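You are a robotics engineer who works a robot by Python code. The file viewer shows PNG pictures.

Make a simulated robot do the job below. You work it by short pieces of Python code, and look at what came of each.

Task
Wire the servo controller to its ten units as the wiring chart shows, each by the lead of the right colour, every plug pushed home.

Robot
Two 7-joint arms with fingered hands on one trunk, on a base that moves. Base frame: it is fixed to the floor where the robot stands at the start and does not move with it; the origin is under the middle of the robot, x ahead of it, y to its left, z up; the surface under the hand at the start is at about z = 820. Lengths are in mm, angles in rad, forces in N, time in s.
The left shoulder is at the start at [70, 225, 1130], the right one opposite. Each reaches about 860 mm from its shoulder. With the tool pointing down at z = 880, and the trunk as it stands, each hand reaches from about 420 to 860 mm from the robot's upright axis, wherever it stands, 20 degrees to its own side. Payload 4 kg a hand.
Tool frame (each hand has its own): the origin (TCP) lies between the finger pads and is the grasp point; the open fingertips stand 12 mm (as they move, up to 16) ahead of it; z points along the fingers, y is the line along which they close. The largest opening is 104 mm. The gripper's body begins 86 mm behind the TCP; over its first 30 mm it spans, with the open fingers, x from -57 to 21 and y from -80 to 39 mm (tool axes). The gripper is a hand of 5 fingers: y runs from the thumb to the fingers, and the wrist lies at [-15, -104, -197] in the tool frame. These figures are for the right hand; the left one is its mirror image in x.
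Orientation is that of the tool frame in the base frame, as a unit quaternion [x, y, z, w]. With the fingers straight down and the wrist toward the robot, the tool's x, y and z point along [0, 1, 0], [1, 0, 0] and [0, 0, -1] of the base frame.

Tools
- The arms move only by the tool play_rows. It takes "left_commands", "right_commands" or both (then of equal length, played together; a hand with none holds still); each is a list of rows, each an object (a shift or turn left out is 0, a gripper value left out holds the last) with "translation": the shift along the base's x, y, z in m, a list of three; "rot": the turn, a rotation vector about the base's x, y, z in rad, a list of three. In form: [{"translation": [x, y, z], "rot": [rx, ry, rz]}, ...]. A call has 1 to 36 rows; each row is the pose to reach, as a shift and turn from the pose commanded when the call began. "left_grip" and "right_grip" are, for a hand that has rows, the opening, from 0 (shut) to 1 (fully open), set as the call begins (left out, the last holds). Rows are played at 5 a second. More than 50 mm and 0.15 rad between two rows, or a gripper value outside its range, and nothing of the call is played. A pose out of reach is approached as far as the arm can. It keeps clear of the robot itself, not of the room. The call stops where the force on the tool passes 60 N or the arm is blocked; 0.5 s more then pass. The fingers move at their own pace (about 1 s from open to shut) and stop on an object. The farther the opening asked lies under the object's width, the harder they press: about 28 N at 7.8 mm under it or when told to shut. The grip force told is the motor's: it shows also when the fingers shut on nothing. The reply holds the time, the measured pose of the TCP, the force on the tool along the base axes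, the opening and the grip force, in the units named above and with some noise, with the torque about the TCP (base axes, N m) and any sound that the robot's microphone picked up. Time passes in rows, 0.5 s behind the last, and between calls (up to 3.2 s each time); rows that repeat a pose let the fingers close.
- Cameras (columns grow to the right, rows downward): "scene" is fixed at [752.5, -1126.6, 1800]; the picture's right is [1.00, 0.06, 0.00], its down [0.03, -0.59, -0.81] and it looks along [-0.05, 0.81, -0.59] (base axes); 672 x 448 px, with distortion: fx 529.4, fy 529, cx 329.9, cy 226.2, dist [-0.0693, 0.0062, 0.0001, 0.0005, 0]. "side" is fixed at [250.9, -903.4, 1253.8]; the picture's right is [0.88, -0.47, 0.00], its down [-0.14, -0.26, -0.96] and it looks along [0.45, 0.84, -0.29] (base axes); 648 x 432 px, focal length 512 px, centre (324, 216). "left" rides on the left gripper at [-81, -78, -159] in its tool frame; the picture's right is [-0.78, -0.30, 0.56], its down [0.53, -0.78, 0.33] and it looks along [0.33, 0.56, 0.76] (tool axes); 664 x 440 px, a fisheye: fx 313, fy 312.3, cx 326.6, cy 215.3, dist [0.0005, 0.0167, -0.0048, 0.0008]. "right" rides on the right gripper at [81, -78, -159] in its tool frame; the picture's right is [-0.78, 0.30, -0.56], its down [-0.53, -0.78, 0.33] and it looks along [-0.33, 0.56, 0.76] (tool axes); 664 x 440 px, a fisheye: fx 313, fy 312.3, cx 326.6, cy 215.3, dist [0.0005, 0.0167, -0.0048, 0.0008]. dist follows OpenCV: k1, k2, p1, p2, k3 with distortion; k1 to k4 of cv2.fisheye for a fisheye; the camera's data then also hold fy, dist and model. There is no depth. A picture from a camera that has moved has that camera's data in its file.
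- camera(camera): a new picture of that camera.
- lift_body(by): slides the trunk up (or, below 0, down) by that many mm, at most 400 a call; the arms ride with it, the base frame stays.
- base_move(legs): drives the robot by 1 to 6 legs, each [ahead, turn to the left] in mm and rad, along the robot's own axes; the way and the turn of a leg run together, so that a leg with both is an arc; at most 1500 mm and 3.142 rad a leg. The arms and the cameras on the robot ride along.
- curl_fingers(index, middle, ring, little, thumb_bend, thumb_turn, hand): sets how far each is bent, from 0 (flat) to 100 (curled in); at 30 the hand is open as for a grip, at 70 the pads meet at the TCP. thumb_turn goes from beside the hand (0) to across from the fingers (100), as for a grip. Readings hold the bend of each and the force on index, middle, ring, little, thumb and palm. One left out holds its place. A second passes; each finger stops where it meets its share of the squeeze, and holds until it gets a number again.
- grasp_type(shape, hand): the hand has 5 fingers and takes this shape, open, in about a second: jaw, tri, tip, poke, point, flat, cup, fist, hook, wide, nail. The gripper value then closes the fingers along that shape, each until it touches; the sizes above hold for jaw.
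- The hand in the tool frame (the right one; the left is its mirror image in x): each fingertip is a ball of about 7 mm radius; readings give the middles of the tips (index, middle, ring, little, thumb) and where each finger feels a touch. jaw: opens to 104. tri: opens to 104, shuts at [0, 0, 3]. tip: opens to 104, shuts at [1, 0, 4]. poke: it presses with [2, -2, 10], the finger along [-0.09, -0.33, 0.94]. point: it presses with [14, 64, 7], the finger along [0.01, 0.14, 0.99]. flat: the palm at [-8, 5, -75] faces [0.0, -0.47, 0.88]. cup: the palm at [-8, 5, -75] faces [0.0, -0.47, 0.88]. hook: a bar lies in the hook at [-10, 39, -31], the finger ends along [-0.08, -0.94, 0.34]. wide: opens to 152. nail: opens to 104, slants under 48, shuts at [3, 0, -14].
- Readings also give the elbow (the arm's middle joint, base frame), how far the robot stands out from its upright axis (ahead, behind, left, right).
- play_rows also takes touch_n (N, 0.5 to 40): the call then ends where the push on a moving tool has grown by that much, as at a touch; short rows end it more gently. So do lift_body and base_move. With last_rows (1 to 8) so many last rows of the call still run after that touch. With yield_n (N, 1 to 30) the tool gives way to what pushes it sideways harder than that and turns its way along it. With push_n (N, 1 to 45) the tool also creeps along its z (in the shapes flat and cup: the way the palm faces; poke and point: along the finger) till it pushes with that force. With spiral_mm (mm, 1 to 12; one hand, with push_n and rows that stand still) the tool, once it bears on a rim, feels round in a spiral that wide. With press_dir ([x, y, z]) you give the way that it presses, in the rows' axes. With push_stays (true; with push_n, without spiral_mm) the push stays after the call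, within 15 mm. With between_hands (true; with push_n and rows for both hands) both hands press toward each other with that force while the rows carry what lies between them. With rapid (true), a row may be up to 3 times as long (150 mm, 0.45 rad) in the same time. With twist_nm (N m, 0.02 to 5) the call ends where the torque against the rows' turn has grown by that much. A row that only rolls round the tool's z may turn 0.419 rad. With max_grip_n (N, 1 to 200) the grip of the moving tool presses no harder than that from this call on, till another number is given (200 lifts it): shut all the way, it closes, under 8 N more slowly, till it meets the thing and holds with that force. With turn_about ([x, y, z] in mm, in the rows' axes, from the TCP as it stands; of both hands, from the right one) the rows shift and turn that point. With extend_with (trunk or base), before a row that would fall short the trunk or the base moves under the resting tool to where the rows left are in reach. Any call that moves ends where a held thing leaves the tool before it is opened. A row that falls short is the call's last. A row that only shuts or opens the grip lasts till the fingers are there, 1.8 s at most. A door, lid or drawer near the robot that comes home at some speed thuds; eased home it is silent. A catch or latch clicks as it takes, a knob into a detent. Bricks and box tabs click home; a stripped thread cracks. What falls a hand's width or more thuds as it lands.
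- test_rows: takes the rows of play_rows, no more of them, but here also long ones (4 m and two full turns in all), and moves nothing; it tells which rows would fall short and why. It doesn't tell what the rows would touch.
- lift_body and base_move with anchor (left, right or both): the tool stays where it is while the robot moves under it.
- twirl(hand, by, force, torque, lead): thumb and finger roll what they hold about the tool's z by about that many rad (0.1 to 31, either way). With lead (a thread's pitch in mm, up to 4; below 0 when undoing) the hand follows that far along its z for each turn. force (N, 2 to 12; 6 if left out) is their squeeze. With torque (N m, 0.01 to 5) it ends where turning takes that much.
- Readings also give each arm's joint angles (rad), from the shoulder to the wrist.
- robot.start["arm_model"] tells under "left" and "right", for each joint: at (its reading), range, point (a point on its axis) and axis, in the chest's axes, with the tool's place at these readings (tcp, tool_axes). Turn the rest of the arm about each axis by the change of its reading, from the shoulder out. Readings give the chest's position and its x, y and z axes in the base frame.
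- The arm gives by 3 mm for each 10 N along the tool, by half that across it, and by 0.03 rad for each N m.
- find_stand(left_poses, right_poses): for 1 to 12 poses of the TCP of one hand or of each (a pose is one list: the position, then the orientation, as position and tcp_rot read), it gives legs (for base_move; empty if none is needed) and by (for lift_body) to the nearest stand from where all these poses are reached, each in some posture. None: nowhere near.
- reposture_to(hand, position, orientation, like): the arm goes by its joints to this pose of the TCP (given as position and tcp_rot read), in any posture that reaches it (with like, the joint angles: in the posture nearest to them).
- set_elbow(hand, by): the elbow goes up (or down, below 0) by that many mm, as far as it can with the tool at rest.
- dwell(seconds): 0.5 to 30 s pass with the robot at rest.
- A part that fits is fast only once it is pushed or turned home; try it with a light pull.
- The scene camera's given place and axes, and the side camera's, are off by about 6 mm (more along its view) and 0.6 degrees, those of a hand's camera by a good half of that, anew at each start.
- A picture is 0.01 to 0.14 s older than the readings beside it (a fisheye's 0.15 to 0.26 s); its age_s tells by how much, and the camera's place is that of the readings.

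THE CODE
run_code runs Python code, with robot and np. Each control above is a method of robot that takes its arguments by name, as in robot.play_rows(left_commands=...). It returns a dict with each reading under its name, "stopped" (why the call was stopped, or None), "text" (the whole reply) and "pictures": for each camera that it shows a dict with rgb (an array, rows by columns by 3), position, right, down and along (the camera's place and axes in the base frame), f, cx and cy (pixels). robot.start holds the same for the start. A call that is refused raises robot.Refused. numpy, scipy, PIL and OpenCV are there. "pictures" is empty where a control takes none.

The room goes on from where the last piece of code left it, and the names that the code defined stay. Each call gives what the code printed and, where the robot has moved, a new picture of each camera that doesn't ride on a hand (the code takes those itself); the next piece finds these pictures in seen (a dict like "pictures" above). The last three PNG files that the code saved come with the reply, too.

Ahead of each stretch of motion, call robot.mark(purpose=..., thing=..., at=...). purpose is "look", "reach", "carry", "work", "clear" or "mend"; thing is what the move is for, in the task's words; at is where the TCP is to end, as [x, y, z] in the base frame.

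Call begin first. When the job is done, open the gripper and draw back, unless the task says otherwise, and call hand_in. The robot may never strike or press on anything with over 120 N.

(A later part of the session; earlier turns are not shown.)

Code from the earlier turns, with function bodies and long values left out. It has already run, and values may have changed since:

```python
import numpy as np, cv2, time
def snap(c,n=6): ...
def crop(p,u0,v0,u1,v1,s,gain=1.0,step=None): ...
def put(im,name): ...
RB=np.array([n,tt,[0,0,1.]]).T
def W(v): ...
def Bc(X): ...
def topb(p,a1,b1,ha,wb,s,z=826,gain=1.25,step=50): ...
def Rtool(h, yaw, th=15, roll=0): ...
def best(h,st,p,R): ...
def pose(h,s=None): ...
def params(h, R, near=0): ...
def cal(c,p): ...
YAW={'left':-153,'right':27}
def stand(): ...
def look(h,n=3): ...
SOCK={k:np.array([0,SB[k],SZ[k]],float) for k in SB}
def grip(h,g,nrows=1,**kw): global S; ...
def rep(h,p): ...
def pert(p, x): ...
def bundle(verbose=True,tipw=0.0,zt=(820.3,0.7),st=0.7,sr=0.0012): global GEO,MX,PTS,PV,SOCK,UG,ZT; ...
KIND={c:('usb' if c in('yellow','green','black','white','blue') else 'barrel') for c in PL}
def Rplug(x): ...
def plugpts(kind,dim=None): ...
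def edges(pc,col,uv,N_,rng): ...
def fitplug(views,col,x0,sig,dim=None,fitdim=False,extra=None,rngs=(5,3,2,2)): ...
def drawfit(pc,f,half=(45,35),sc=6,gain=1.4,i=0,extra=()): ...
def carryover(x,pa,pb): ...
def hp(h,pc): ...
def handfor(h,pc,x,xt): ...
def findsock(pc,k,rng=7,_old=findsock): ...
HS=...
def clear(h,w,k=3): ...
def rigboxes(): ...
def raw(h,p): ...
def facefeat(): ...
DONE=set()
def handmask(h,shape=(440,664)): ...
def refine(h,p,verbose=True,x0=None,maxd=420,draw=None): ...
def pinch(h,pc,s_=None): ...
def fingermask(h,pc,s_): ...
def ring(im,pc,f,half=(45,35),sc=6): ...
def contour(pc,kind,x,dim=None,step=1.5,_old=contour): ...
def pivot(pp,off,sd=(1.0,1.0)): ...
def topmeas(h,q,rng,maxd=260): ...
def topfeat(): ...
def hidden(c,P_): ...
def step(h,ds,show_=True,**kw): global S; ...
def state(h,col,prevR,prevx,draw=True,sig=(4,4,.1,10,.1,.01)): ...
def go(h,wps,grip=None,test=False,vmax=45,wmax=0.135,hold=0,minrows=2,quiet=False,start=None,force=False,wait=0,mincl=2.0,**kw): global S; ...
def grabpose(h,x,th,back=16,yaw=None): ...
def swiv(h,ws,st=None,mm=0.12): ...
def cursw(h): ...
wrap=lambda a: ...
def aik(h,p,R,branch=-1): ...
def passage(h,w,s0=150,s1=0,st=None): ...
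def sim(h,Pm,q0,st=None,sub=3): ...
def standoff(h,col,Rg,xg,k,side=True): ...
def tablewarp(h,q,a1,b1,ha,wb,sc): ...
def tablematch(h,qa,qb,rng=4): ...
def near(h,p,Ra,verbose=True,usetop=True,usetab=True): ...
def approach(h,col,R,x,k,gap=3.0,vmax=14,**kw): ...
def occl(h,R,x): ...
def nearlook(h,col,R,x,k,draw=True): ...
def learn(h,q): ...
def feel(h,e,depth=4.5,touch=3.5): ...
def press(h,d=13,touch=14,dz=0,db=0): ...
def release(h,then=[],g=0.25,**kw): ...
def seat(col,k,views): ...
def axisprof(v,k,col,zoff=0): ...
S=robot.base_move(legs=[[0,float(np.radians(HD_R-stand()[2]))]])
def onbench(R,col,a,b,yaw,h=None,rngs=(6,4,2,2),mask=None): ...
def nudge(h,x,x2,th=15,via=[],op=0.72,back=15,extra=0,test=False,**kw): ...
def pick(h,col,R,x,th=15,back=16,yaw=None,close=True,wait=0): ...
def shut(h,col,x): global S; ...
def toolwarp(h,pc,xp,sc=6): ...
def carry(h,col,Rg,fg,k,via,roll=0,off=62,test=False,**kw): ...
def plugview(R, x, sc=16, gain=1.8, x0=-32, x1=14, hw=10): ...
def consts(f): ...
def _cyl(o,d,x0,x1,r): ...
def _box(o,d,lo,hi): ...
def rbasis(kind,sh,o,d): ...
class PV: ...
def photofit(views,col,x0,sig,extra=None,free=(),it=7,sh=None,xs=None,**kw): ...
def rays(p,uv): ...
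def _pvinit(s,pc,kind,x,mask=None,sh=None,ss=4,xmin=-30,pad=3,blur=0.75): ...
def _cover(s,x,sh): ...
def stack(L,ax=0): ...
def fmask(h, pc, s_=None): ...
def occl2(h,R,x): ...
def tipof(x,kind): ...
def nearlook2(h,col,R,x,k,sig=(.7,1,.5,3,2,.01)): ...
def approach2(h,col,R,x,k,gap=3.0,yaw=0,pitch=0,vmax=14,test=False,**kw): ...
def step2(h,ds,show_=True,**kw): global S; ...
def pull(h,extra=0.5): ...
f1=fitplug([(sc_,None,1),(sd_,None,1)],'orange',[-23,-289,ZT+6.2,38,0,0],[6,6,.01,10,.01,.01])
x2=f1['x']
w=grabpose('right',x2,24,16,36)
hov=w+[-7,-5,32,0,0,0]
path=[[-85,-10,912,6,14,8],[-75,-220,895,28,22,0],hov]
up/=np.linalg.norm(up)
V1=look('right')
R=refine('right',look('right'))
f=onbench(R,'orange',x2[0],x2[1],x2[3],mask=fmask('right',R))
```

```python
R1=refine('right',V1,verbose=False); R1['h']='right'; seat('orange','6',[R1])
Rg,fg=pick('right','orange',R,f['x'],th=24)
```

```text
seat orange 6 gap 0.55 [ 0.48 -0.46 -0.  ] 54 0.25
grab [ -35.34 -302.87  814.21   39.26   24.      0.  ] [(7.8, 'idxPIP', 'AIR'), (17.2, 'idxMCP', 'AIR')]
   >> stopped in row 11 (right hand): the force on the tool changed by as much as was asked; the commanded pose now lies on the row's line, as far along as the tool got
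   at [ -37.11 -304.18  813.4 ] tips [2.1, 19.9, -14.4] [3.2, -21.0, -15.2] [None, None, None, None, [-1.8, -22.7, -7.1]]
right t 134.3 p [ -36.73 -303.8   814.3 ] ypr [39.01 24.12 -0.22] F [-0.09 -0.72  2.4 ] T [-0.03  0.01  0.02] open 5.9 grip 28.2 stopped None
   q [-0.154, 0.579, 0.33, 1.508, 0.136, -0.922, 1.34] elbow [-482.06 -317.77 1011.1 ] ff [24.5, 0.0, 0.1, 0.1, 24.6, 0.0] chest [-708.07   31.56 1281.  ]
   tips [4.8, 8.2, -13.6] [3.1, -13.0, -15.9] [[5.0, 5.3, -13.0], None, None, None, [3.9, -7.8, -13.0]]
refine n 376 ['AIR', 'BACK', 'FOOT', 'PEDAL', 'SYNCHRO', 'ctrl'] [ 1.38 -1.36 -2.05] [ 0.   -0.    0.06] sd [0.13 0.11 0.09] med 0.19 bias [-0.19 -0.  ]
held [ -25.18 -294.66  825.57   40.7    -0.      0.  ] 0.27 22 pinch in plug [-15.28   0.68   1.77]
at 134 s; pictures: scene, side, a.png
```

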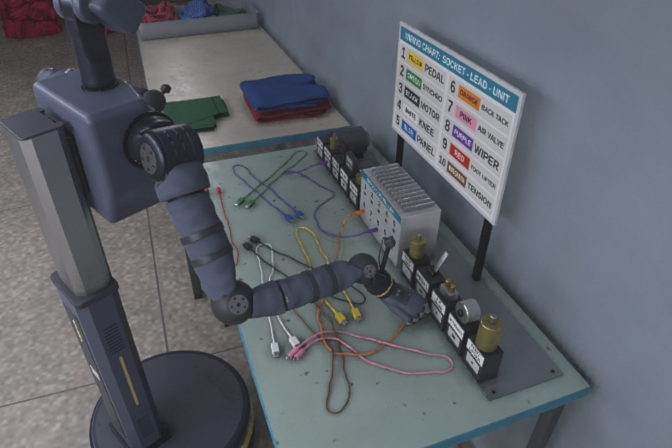

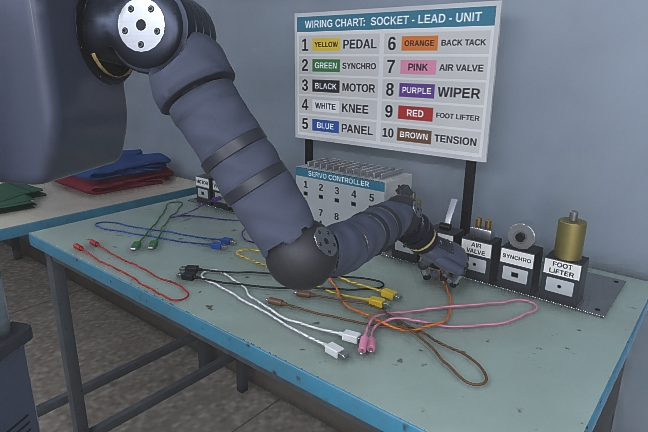

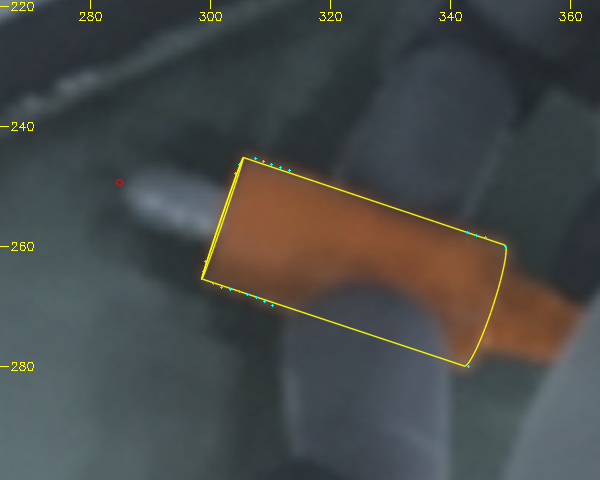

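```python
def standoff(h,col,Rg,xg,k,side=False):
    P=look(h,4); R=refine(h,P); R['S']=P['S']; x0=carryover(xg,Rg,R); kind=KIND[col]
    off=Rplug(xg).T@(pinch(h,Rg,Rg['S'])-xg[:3]); pp=pinch(h,R)
    f0=fitplug([(R,fingermask(h,R,S),1)],col,x0,[3,3,.6,10,1.5,.01 if kind=='barrel' else 2])
    f=photofit([(R,occl2(h,R,f0['x']))],col,x0,[3,3,3,10,6,.01 if kind=='barrel' else 3],xs=f0['x'],extra=lambda y:(Rplug(y).T@(pp-y[:3])-off)/[3,.7,.6])
    print('rigid',x0,'\nedge ',f0['x'],'\nphoto',f['x'],'sd',f['sd'],round(f['rms'],2),f['n'],'pinch in plug',Rplug(f['x']).T@(pp-f['x'][:3]),'was',off,'sock',SOCK[k])
    print('   tips',S[h+'_fingertips'][0],S[h+'_fingertips'][4],S.get(h+'_touch'))
    put(stack([np.hstack([ring(drawfit(R,f,(48,34),5,gain=1.7),R,f,(48,34),5),cv2.resize(crop(R,0,0,664,440,1,1.3,100),(513,340))]),f['V'][0].pic(5)]),'b.png'); return R,f
Rs,fs=carry('right','orange',Rg,fg,'BACK',[[-52,-280,840,25,24,0]],roll=0,off=32)
```

```text
9 every row is in reach [ -49.93 -198.45  844.02   -1.65   24.3    -0.24]
right t 136.6 p [ -52.24 -198.26  843.8 ] ypr [-1.28 24.23  0.06] F [ 0.01 -0.22 -0.5 ] T [ 0.01 -0.01  0.04] open 5.2 grip 13.2 stopped None
   q [0.188, 0.216, 0.185, 1.564, -0.557, -1.593, 1.915] elbow [-439.92 -171.84  971.6 ] ff [12.8, 0.0, 0.1, 0.0, 12.6, 0.0] chest [-707.51   31.1  1280.9 ]
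swivel 10
refine n 212 ['10', '5', 'AIR', 'BACK', 'PEDAL', 'SYNCHRO', 'ctrl'] [ 2.63 -0.52 -2.75] [-0.15 -0.01 -0.27] sd [0.16 0.11 0.15] med 0.21 bias [0.1 0.2]
rigid [ -36.62 -196.77  856.32    0.17   -0.11    0.12] 
edge  [ -35.74 -196.43  856.23   -0.31    1.01    0.12] 
photo [ -36.21 -196.38  856.6     1.64    5.27    0.12] sd [0.09 0.22 0.43 0.59 0.98 0.  ] 3.83 1325 pinch in plug [-15.05   0.12   2.23] was [-15.28   0.68   1.77] sock [  -5.04 -196.59  857.31]
   tips [4.9, 9.2, -13.1] [3.4, -12.9, -14.7] [[4.2, 4.2, -12.7], None, None, None, [3.9, -7.8, -14.0]]
at 137 s; pictures: scene, side, b.png
```

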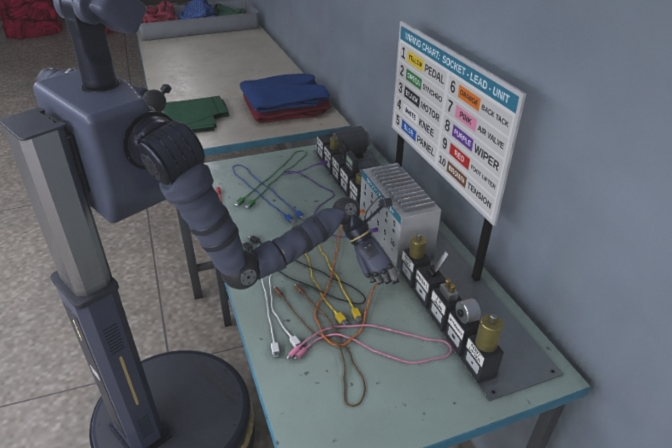

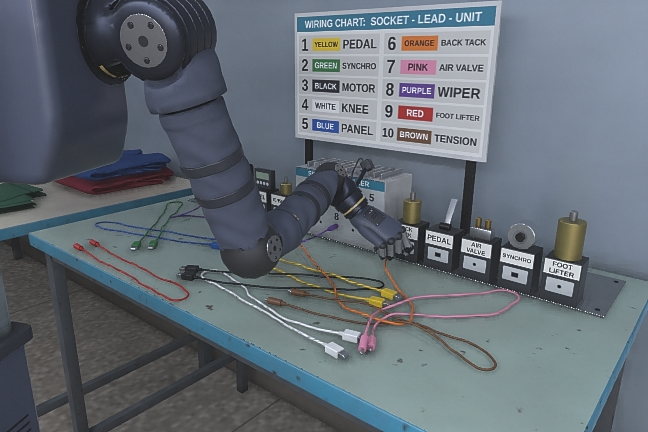

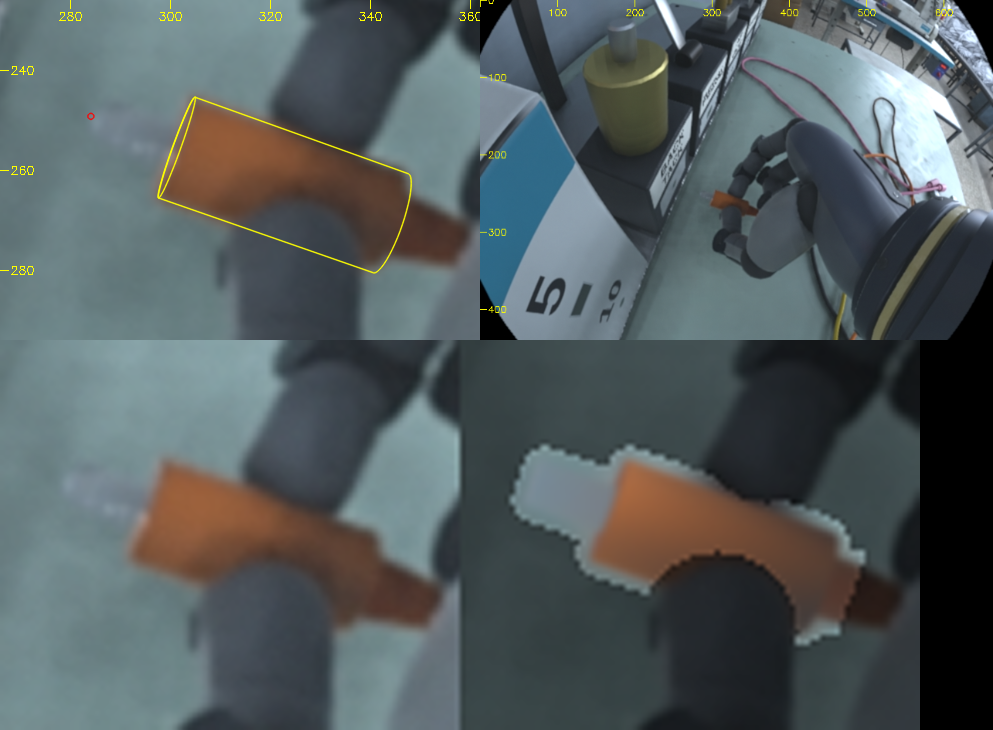

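```python
pg=photofit([(Rg,fmask('right',Rg,Rg['S']))],'orange',fg['x'],[3,3,.01,10,6,.01]); print(pg['x'],pg['sd'])
im1,a1=plugview(Rs,carryover(fg['x'],Rg,Rs)); im0,a0=plugview(Rg,fg['x']); print(a0,a1)
put(np.vstack([im0,im1]),'a.png')
```

```text
[ -24.85 -294.81  825.57   41.77    3.2     0.  ] [0.06 0.06 0.   0.55 0.96 0.  ]
-1.124654959556296 -1.126767001137735
at 137 s; pictures: a.png
```

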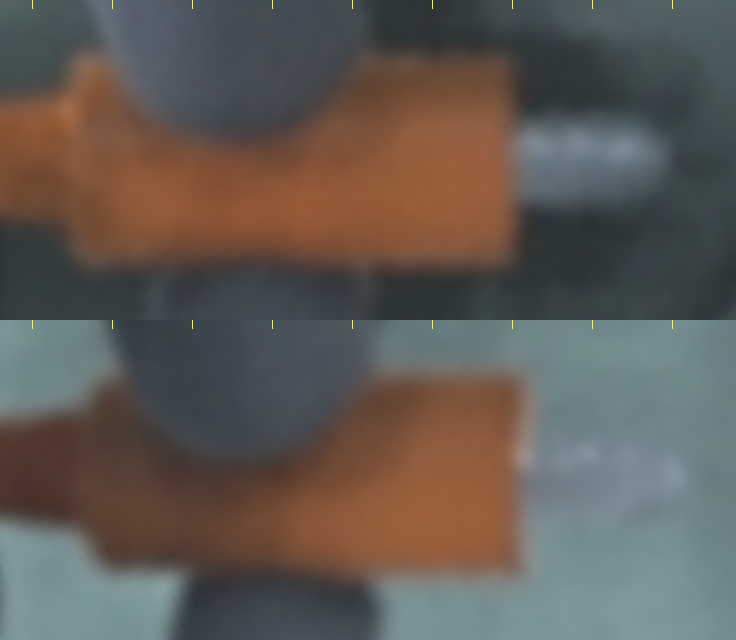

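```python
x=fs['x'].copy(); x[2]=856.4; x[3]=0.3; x[4]=1.8; x[0]=-36.0
Rn,f,e=approach2('right','orange',Rs,x,'BACK')
```

```text
to [ -31.71 -198.77  844.4    -1.78   22.38   -0.18] home clearance [(8.6, 'thIP', 'BACK'), (10.1, 'lens', 'fins'), (10.1, 'tipT', 'BACK')]
{'AIRl': -0.3, 'BACKl': 1.8, 'BACKr': 0.1, 'PEDALl': -0.4, 'PEDALr': -1.2}
right t 139.3 p [ -33.42 -198.96  845.7 ] ypr [-1.62 22.17 -0.08] F [-0.8  -0.86  0.5 ] T [ 0.04 -0.02  0.  ] open 5.3 grip 12.5 stopped None
   q [0.267, 0.23, 0.185, 1.47, -0.553, -1.602, 1.894] elbow [-417.31 -164.38  977.1 ] ff [11.4, 0.0, 0.1, 0.0, 10.7, 0.0] chest [-707.43   31.28 1280.9 ]
near [ 2.08 -0.28 -1.69] [-0.06 -0.04 -0.16] sd [0.2  0.2  0.31] {'AIRf': -0.03, 'AIRl': -0.0, 'BACKf': -0.73, 'BACKl': 0.03, 'BACKr': 0.06, 'PEDALf': -0.23, 'PEDALl': -0.09, 'PEDALr': 0.08, 'ctf': 0.11} table 6 0.71
rigid [ -17.34 -196.53  856.92    0.01   -0.17    0.1 ] [-2.6   0.06 -0.41] 
fit   [ -17.09 -196.82  857.2    -2.4     1.23    0.1 ] 4.23 1245 tip-socket [-2.35 -0.63  0.1 ]
at 139 s; pictures: scene, side, b.png
```

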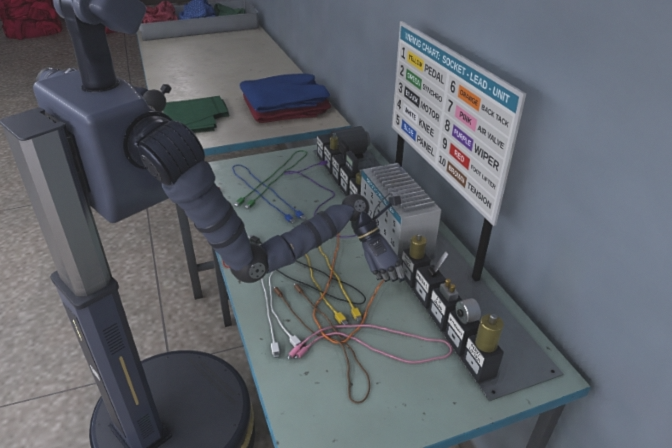

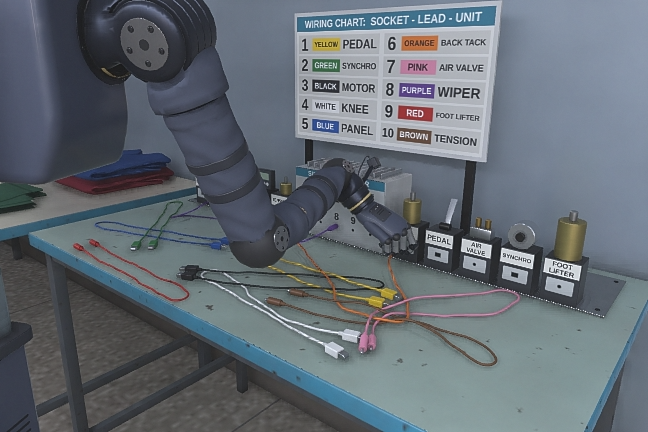

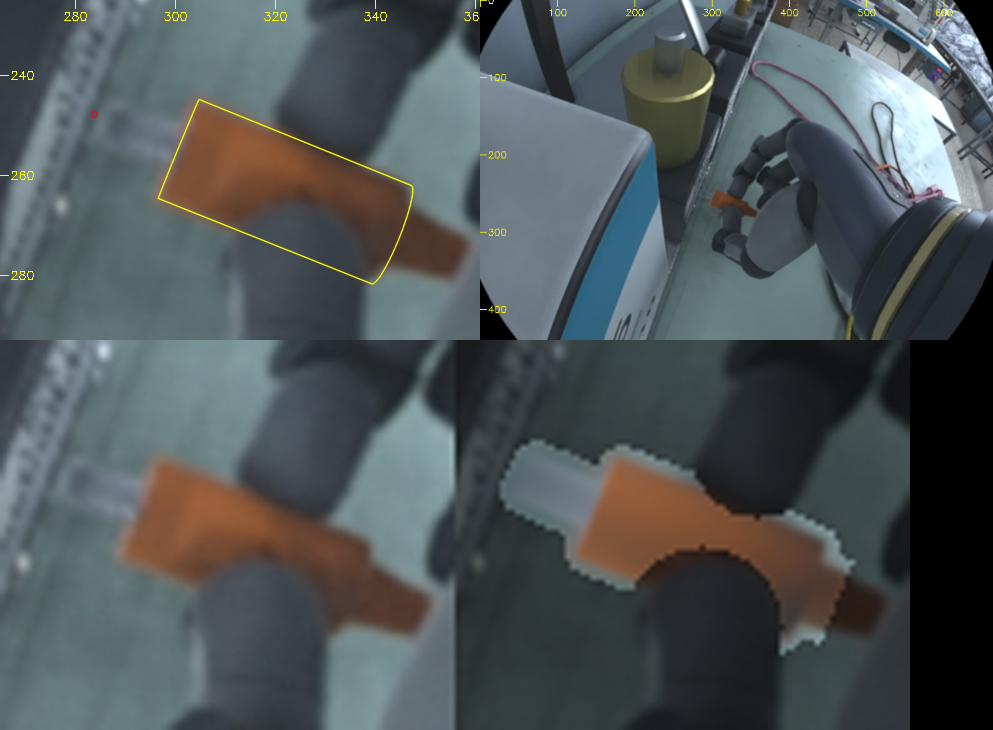

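```python
robot.mark(purpose='work',thing='orange plug into BACK TACK',at=W([-20,-198.5,845]).tolist())
feel('right',np.array([e[0],-0.5,-0.15]))
Rn2,f2,e2=nearlook2('right','orange',Rs,x,'BACK')
if e2[0]>1.0:
    print('snap',press('right',9.7-e2[0]+4.0,touch=10))
    Rn3,f3,e3=nearlook2('right','orange',Rs,x,'BACK',sig=(2,1,.5,3,2,.01))
```

```text
right t 142.0 p [ -27.94 -197.82  845.4 ] ypr [-1.62 22.17 -0.08] F [0.6  1.92 0.1 ] T [-0.03  0.    0.07] open 5.0 grip 22.1 stopped stopped in row 10 (right hand): the force on the tool changed by as much as was asked; the commanded pose now lies on the row's line, as far along as the tool got
   q [0.283, 0.232, 0.185, 1.45, -0.555, -1.595, 1.894] elbow [-412.69 -163.73  979.  ] ff [19.8, 0.0, 0.1, 0.0, 20.1, 0.1] chest [-707.48   31.42 1280.9 ]
   tips [3.4, 7.8, -13.2] [3.2, -12.7, -14.8] [[2.2, 4.7, -10.1], None, None, None, [3.7, -7.7, -11.4]]
   >> stopped in row 10 (right hand): the force on the tool changed by as much as was asked; the commanded pose now lies on the row's line, as far along as the tool got
near [ 3.93  0.15 -2.71] [-0.06  0.05 -0.14] sd [0.3  0.21 0.33] {'AIRf': 0.12, 'AIRl': -0.15, 'BACKf': -0.33, 'BACKl': 0.02, 'BACKr': -0.02, 'PEDALf': -0.0, 'PEDALl': 0.0, 'PEDALr': 0.02} table 6 0.62
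rigid [ -11.77 -195.11  857.95    0.02   -0.12    0.1 ] [2.98 1.49 0.62] 
fit   [ -12.14 -195.24  858.22   -2.43    1.18    0.1 ] 3.88 1252 tip-socket [2.59 0.94 1.11]
right t 144.0 p [ -25.51 -196.45  844.  ] ypr [-1.56 22.12 -0.32] F [-2.69  0.82 -0.1 ] T [ 0.   -0.02  0.04] open 5.0 grip 27.5 stopped stopped in row 7 (right hand): the force on the tool changed by as much as was asked; the commanded pose now lies on the row's line, as far along as the tool got
   q [0.295, 0.232, 0.183, 1.431, -0.559, -1.588, 1.894] elbow [-407.85 -161.55  980.6 ] ff [24.7, 0.0, 0.1, 0.0, 24.4, 0.0] chest [-708.11   31.47 1280.9 ]
   tips [3.4, 7.8, -13.2] [3.6, -12.0, -15.8] [[3.6, 3.3, -9.6], None, None, None, [4.7, -8.1, -11.6]]
   >> stopped in row 7 (right hand): the force on the tool changed by as much as was asked; the commanded pose now lies on the row's line, as far along as the tool got
snap False
near [ 1.39 -0.34 -1.79] [-0.04  0.05 -0.09] sd [0.24 0.42 0.42] {'AIRf': -0.13, 'AIRl': -0.07, 'BACKf': 0.08, 'BACKr': -0.05, 'PEDALf': -0.08, 'PEDALl': 0.14, 'PEDALr': 0.02} table 7 0.53
rigid [  -9.64 -195.39  856.83    0.11   -0.27    0.  ] [ 5.1   1.22 -0.52] 
fit   [ -11.21 -195.99  856.82   -3.49    0.      0.  ] 4.99 1183 tip-socket [ 3.52  0.01 -0.49]
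at 144 s; pictures: scene, side, b.png
```

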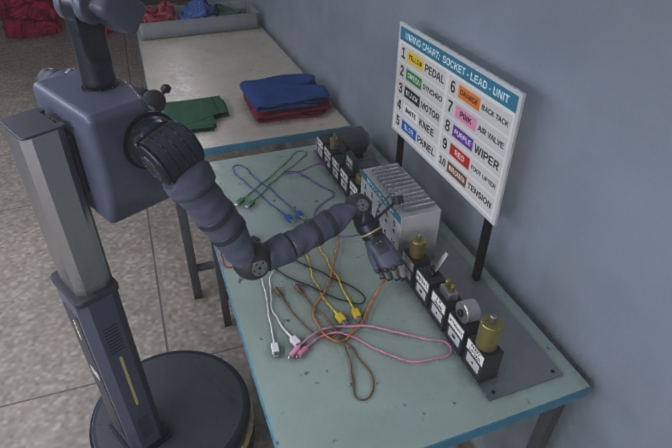

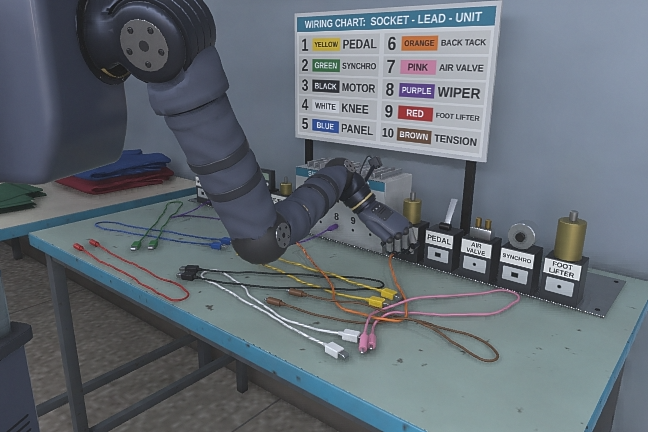

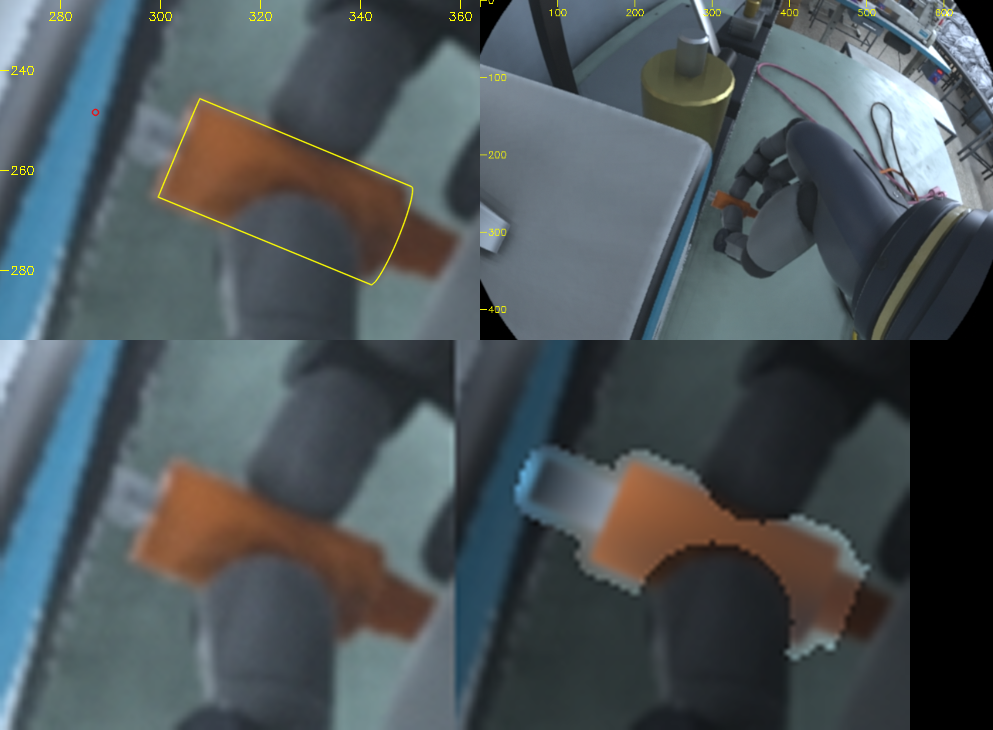

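```python
ds=[[a,-0.7*min(1,a/2),0,3*min(1,a/2)] for a in (1,2,3.5,5,6.5,8,9.5,11,11,11)]
step2('right',ds,touch_n=13)
Rn3,f3,e3=nearlook2('right','orange',Rn3,f3['x'],'BACK',sig=(2,1,.5,3,2,.01))
```

```text
right t 146.0 p [ -23.23 -197.21  846.5 ] ypr [ 1.27 22.18 -0.53] F [-5.64  1.31  1.7 ] T [-0.01 -0.1   0.04] open 5.1 grip 27.6 stopped stopped in row 7 (right hand): the force on the tool changed by as much as was asked; the commanded pose now lies on the row's line, as far along as the tool got
   q [0.279, 0.244, 0.183, 1.443, -0.536, -1.557, 1.855] elbow [-410.99 -164.34  979.7 ] ff [26.5, 0.0, 0.0, 0.0, 26.0, 0.0] chest [-707.65   32.57 1282.7 ]
   tips [3.4, 7.8, -13.2] [1.6, -11.1, -16.5] [[1.9, 4.2, -10.0], None, None, None, [4.5, -8.0, -11.5]]
   >> stopped in row 7 (right hand): the force on the tool changed by as much as was asked; the commanded pose now lies on the row's line, as far along as the tool got
near [ 1.85  0.39 -0.55] [-0.07  0.01  0.  ] sd [0.25 0.4  0.4 ] {'AIRf': -0.1, 'AIRl': 0.01, 'BACKf': 0.08, 'BACKr': 0.03, 'PEDALf': -0.07, 'PEDALl': -0.14, 'PEDALr': 0.07} table 9 0.23
rigid [  -9.48 -195.88  857.68   -0.51    0.06   -0.09] [5.26 0.63 0.38] 
fit   [ -10.36 -195.65  857.89    0.27    1.04   -0.09] 4.83 1131 tip-socket [4.39 0.99 0.76]
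at 146 s; pictures: scene, side, b.png
```

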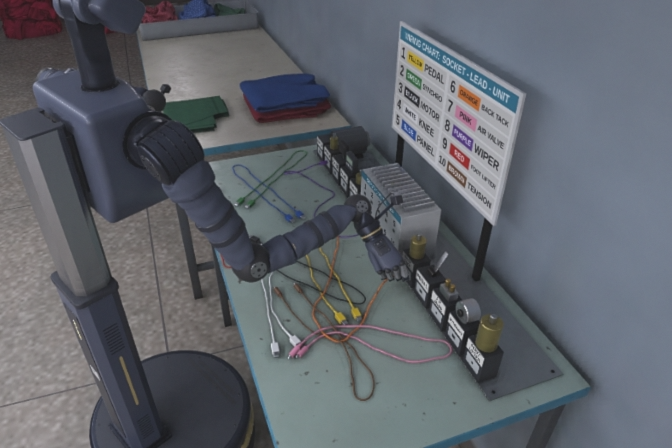

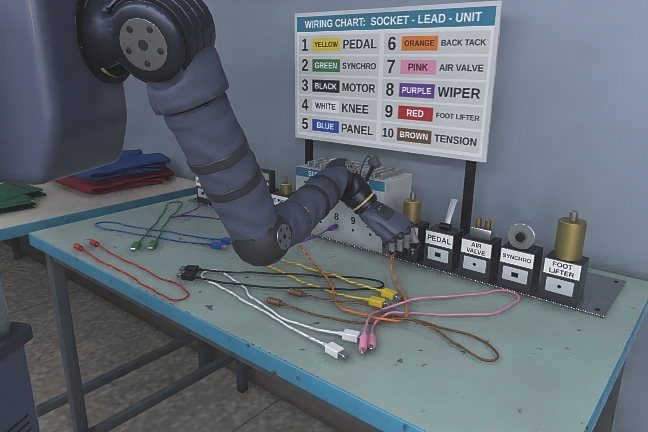

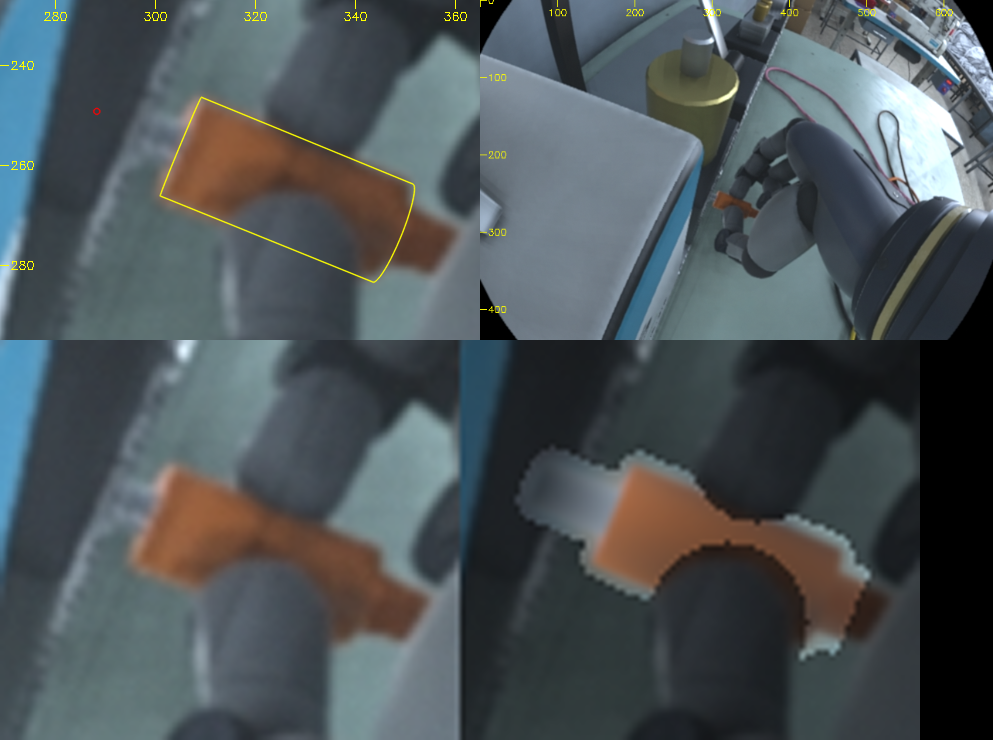

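```python
ims=[]
for R_,x_ in ((Rn,f['x']),(Rn2,f2['x']),(Rn3,f3['x'])):
    im,a=plugview(R_,x_,sc=14); ims.append(im); print(a,Bc(R_['position']),x_,'pinch',pinch('right',R_,R_['S']))
sc_=cal('scene',snap('scene',6)); sd_=cal('side',snap('side',6))
put(stack([stack(ims),np.hstack([drawfit(sc_,f3,(20,16),9,1.6,None),drawfit(sd_,f3,(20,16),9,1.6,None)])]),'a.png')
```

```text
0.5841808666073146 [ -15.44 -118.16 1020.05] [ -17.09 -196.82  857.2    -2.4     1.23    0.1 ] pinch [ -32.76 -196.45  858.22]
0.6779787614721254 [ -10.02 -116.74 1021.09] [ -12.14 -195.24  858.22   -2.43    1.18    0.1 ] pinch [ -27.94 -194.72  859.25]
1.1237318038300201 [ -10.14 -116.27 1020.55] [ -10.36 -195.65  857.89    0.27    1.04   -0.09] pinch [ -25.15 -196.48  859.53]
at 146 s; pictures: a.png
```

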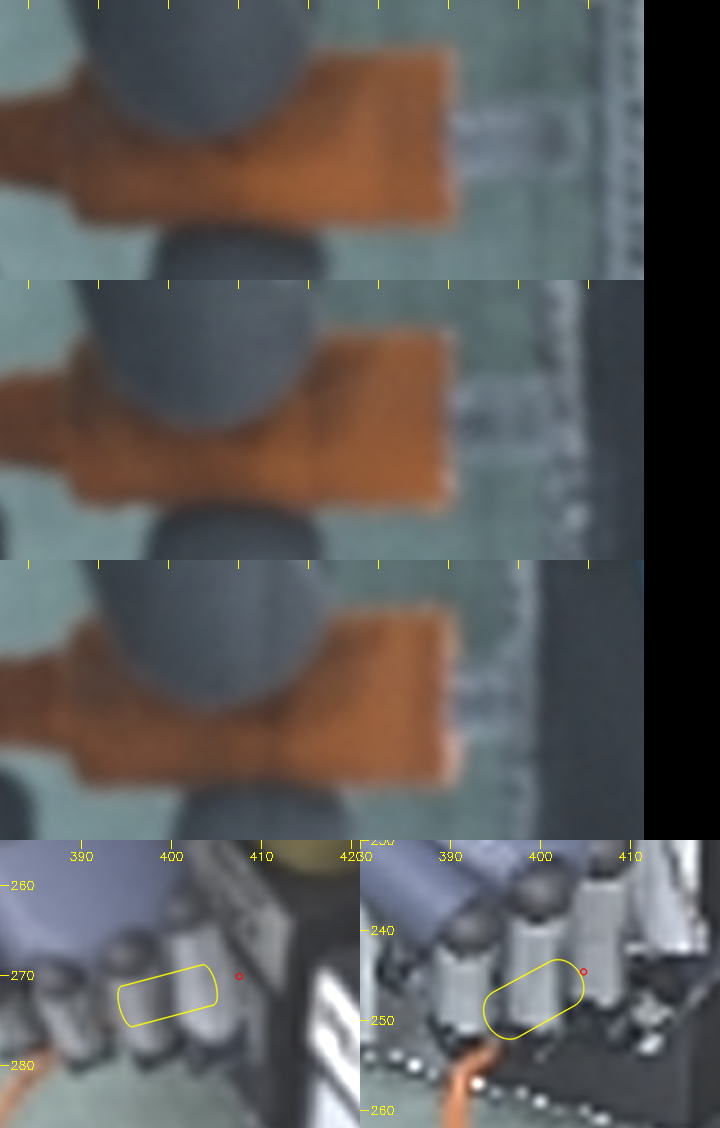

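```python
ds=[[0,0,z] for z in (0.4,0.8,1.2,1.5,1.5,1.5,1.5,1.5)]
step2('right',ds,push_n=12,press_dir=(RB@[1,0,0]).tolist())
Rn4,f4,e4=nearlook2('right','orange',Rn3,f3['x'],'BACK',sig=(2,1,.5,3,2,.01))
```

```text
right t 147.7 p [ -22.8  -199.78  844.2 ] ypr [ 1.17 21.86 -0.32] F [-12.26   1.83  -0.6 ] T [ 0.01 -0.1   0.04] open 5.0 grip 27.6 stopped None
   q [0.284, 0.244, 0.183, 1.438, -0.538, -1.562, 1.852] elbow [-409.04 -166.15  978.5 ] ff [27.0, 0.0, 0.0, 0.0, 25.7, 0.0] chest [-708.21   32.27 1282.7 ]
   tips [3.4, 7.8, -13.2] [1.6, -11.1, -16.5] [[1.4, 3.9, -9.4], None, None, None, [2.9, -8.3, -11.8]]
near [ 1.18  1.04 -1.81] [0.04 0.03 0.1 ] sd [0.24 0.26 0.26] {'AIRf': -0.1, 'AIRl': -0.22, 'BACKf': 0.09, 'BACKr': 0.12, 'PEDALf': -0.02, 'PEDALl': 0.01, 'PEDALr': -0.04} table 12 0.2
rigid [ -10.05 -195.52  858.77    0.15    0.82   -0.12] [4.69 1.1  1.6 ] 
fit   [ -10.25 -195.14  858.66    1.66    0.56   -0.12] 4.35 1137 tip-socket [4.49 1.73 1.45]
at 148 s; pictures: scene, side, b.png
```

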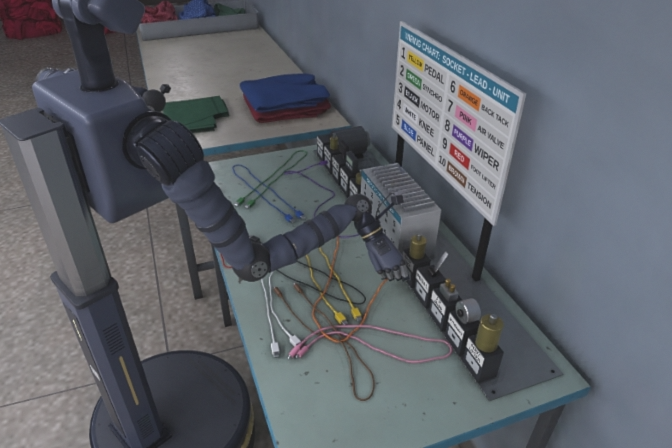

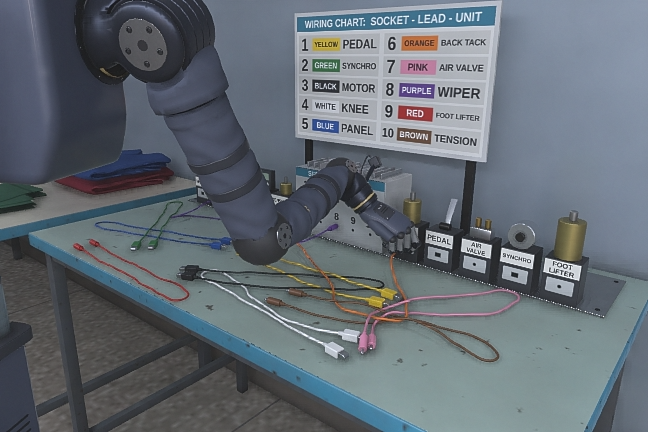

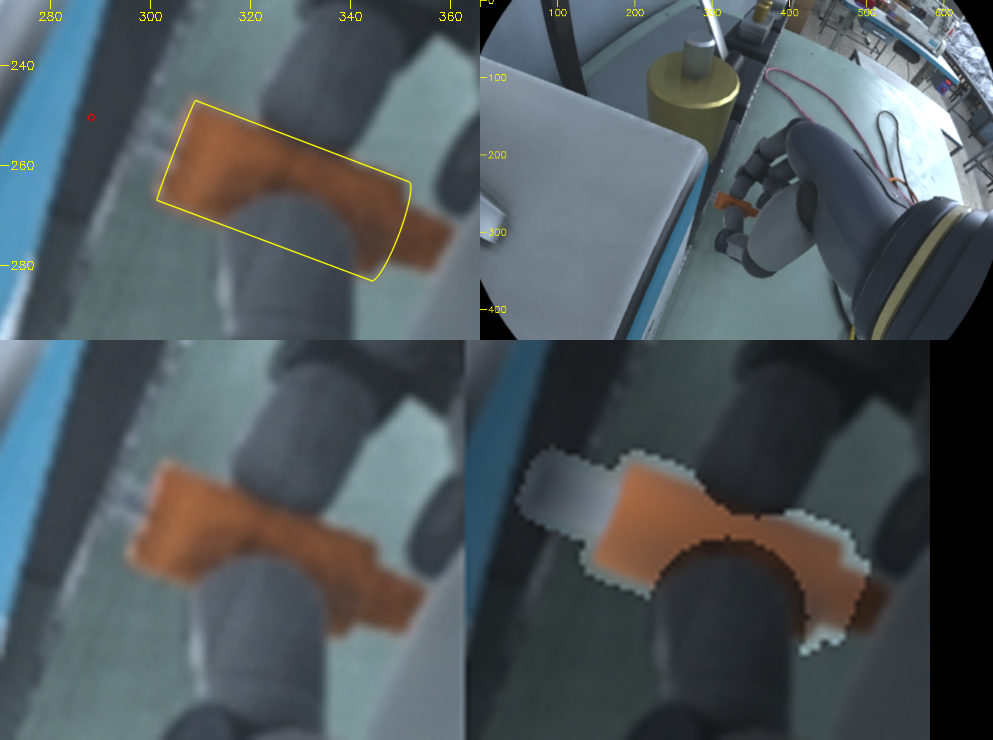

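```python
P=look('right',12); Rq=dict(Rn4,rgb=P['rgb'])
xs=np.r_[-10.25,SOCK['BACK'][1:],0,0,0]
ims=[]
for R_ in (Rn3,Rq):
    im,a=plugview(R_,xs,sc=18,gain=2.0); cv2.line(im,(0,180),(im.shape[1],180),(0,255,255),1); ims.append(im); print(a)
put(stack(ims),'a.png')
print(S['text'])
```

```text
0.03468055033248417
0.38393189377442904
clock: 147.7
left_position: [59.1, 434.6, 969.8]
left_tcp_rot: [-0.62, 0.774, 0.076, 0.102]
left_wrist_force: [0.3, 0.0, 0.0]
left_mean force: [-0.04, -0.07, 0.12]
left_ft_torque: [-0.05, 0.02, -0.01]
left_opening: 27.0
left_grip_force: 0.1
left_shape: nail
left_bend: [71.0, 93.0, 95.0, 96.0, 50.0, 100.0]
left_finger forces: [0.0, 0.1, 0.0, 0.1, 0.0, 0.0]
left_fingertips: [[-2.1, 20.7, -13.2], [8.4, -4.8, -47.2], [25.0, -7.4, -55.8], [36.1, -8.4, -61.8], [-3.0, -20.8, -15.6]]
left_joint angles: [0.513, 1.356, -0.915, 2.306, 0.827, -2.014, 3.007]
left_elbow: [-157.5, 347.4, 1214.2]
right_position: [895.8, -46.7, 844.2]
right_tcp_rot: [0.96, 0.206, 0.186, -0.037]
right_wrist_force: [-12.0, -3.1, -0.6]
right_mean force: [-11.54, -3.85, -1.42]
right_ft_torque: [0.05, -0.09, 0.04]
right_opening: 5.0
right_grip_force: 27.6
right_shape: nail
right_bend: [75.0, 100.0, 100.0, 100.0, 50.0, 100.0]
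right_finger forces: [27.0, 0.0, 0.0, 0.0, 25.7, 0.0]
right_fingertips: [[3.4, 7.8, -13.2], [-7.1, -2.5, -58.7], [-25.8, -4.8, -66.4], [-37.3, -6.1, -71.0], [1.6, -11.1, -16.5]]
right_touch: [[1.4, 3.9, -9.4], -, -, -, [2.9, -8.3, -11.8]]
right_joint angles: [0.284, 0.244, 0.183, 1.438, -0.538, -1.562, 1.852]
right_elbow: [527.1, -166.6, 978.5]
right joints allow a turn about the tool's z of: [2.269, -2.269]
trunk travel left (down, up): [-777.0, 163.0]
robot x, y, heading: [176.5, -102.8, 0.86]
stands out: [533.0, 270.0, 618.0, 556.0]
chest position: [174.2, -100.8, 1282.7]
chest axes: [[0.6525, 0.7578, 0.0014], [-0.7578, 0.6525, -0.0009], [-0.0016, -0.0004, 1.0]]
at 148 s; pictures: a.png
```

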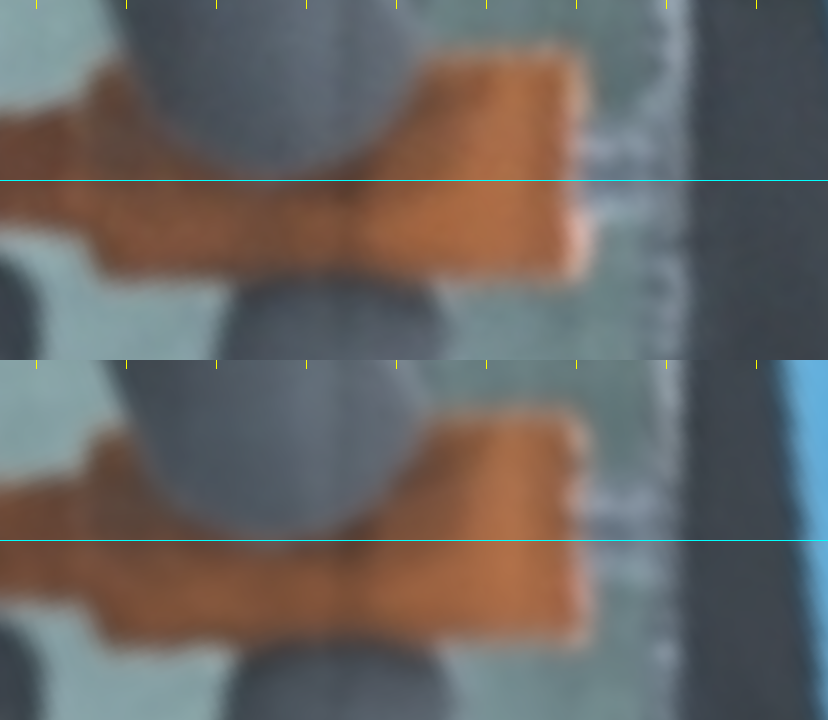

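```python
ds=[[0,b,z] for b,z in ((0.3,-0.3),(0.6,-0.6),(0.3,-1.2),(-0.4,-1.2),(-0.7,-0.6),(-0.3,-0.2),(0,-0.5),(0,-0.5),(0,-0.5))]
step2('right',ds,push_n=18,press_dir=(RB@[1,0,0]).tolist())
Rn5,f5,e5=nearlook2('right','orange',Rn4,f4['x'],'BACK',sig=(2,1,.5,3,2,.01))
```

```text
right t 149.7 p [ -18.31 -198.42  847.2 ] ypr [ 1.15 21.84 -0.43] F [-15.53   2.57   0.9 ] T [-0.05 -0.15  0.02] open 5.1 grip 28.3 stopped None
   q [0.302, 0.248, 0.183, 1.414, -0.538, -1.553, 1.854] elbow [-403.07 -164.11  985.2 ] ff [25.4, 0.0, 0.0, 0.0, 27.6, 0.0] chest [-709.87   31.67 1282.2 ]
   tips [3.4, 7.8, -13.2] [1.6, -11.1, -16.5] [[1.9, 4.3, -10.4], None, None, None, [2.7, -8.1, -11.9]]
   >> heard: snap
near [ 1.55  0.81 -1.5 ] [ 0.07 -0.03  0.  ] sd [0.24 0.44 0.42] {'AIRf': -0.05, 'AIRl': -0.12, 'BACKf': -0.01, 'BACKr': 0.18, 'PEDALf': -0.02, 'PEDALl': -0.11, 'PEDALr': 0.09} table 8 0.29
rigid [  -5.79 -195.52  858.46    1.65    0.54   -0.12] [8.95 1.35 1.24] 
fit   [  -6.81 -195.62  858.51    1.21    0.98   -0.12] 6.92 788 tip-socket [7.94 1.18 1.37]
at 150 s; pictures: scene, side, b.png
```

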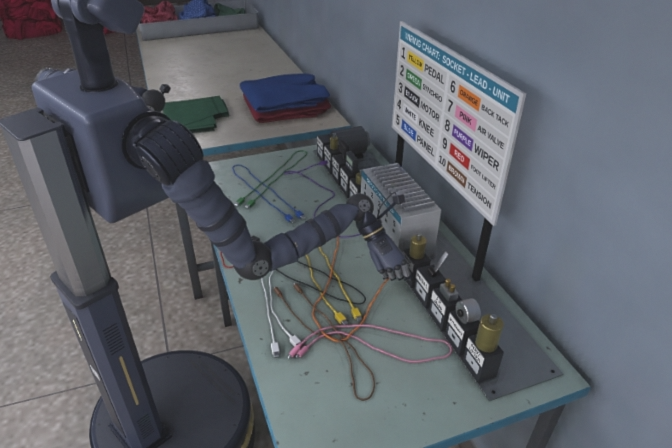

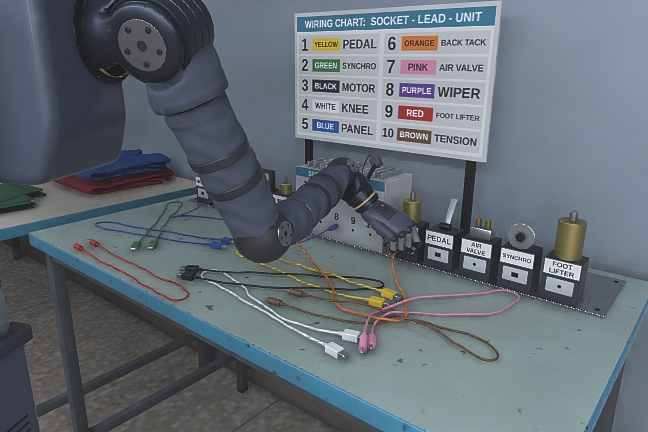

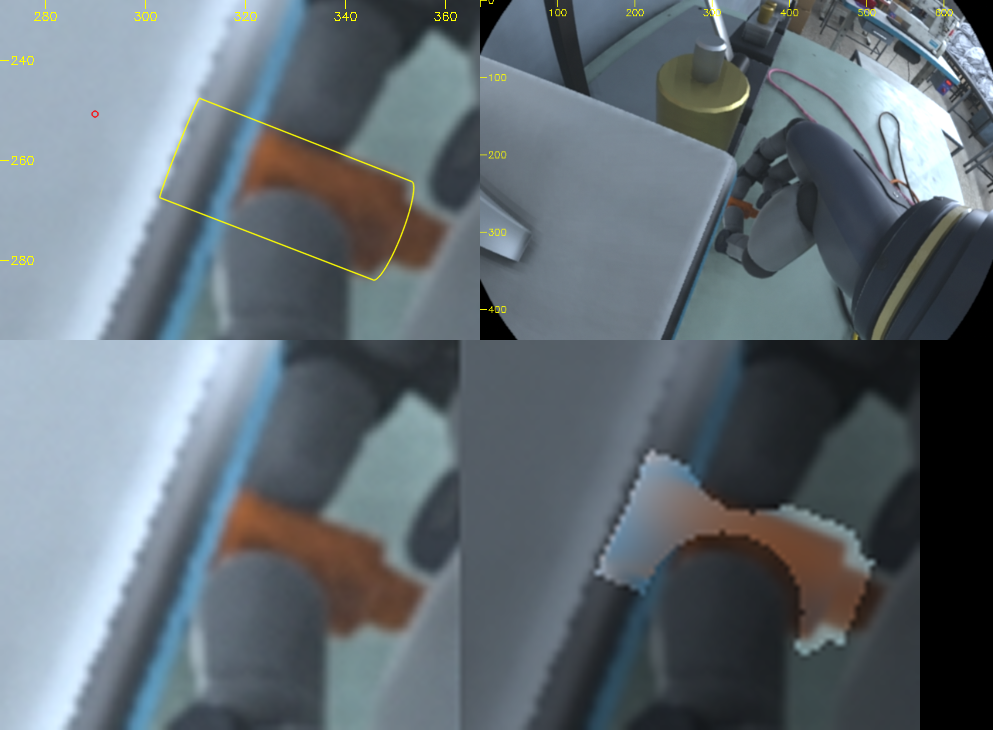

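```python
step2('right',[[0,0,0]]*3,push_n=17,press_dir=(RB@[1,0,0]).tolist())
def Fb(h):
    F=S.get(h+'_mean force') or S[h+'_wrist_force']; return np.array(F)@RB
def pull(h,want=4.0):
    F=Fb(h)[0]; p0=pose(h)[0]; d=(want-F)/1.55+0.7; n_=int(np.ceil(d/1.8))
    step(h,[[-a,0,0] for a in np.r_[np.arange(1,n_+1)*d/n_,d,d]],touch_n=float(np.clip(-F+want+1.5,2,30))); F1=Fb(h)[0]
    print('pull: force',round(F,1),'->',round(F1,1),'moved',pose(h)[0]-p0)
pull('right')
sc_=cal('scene',snap('scene',4)); sd_=cal('side',snap('side',4))
put(topb(sc_,20,0,480,640,1.7,z=826,step=50),'a.png')
put(stack([topb(sc_,-280,-260,160,200,4,z=826,step=20),topb(sd_,-280,-260,160,200,4,z=826,step=20)],1),'b.png')
```

```text
right t 151.0 p [ -16.75 -198.33  846.  ] ypr [ 1.13 21.81 -0.54] F [-14.84   3.69   1.  ] T [ 0.   -0.15 -0.04] open 4.8 grip 28.9 stopped None
   q [0.305, 0.248, 0.183, 1.41, -0.538, -1.553, 1.855] elbow [-403.07 -164.11  985.2 ] ff [26.6, 0.0, 0.1, 0.0, 28.8, 0.1] chest [-709.65   31.68 1282.2 ]
   tips [3.4, 7.8, -13.2] [0.1, -12.5, -16.0] [[2.9, 4.0, -10.3], None, None, None, [2.7, -7.7, -11.9]]
right t 153.2 p [ -21.15 -197.44  846.4 ] ypr [ 1.4  22.09 -0.42] F [8.95 0.87 0.9 ] T [-0.02  0.11  0.03] open 4.2 grip 27.7 stopped None
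   q [0.281, 0.241, 0.188, 1.45, -0.539, -1.56, 1.847] elbow [-412.67 -165.48  981.3 ] ff [24.7, 0.1, 0.0, 0.0, 24.6, 0.0] chest [-706.33   31.58 1283.  ]
   tips [3.4, 7.8, -13.2] [2.6, -11.8, -16.0] [[2.9, 4.1, -9.3], None, None, None, [4.0, -8.3, -12.4]]
pull: force -16.8 -> 8.8 moved [-4.4   0.89  0.4 ]
at 153 s; pictures: scene, side, a.png, b.png
```

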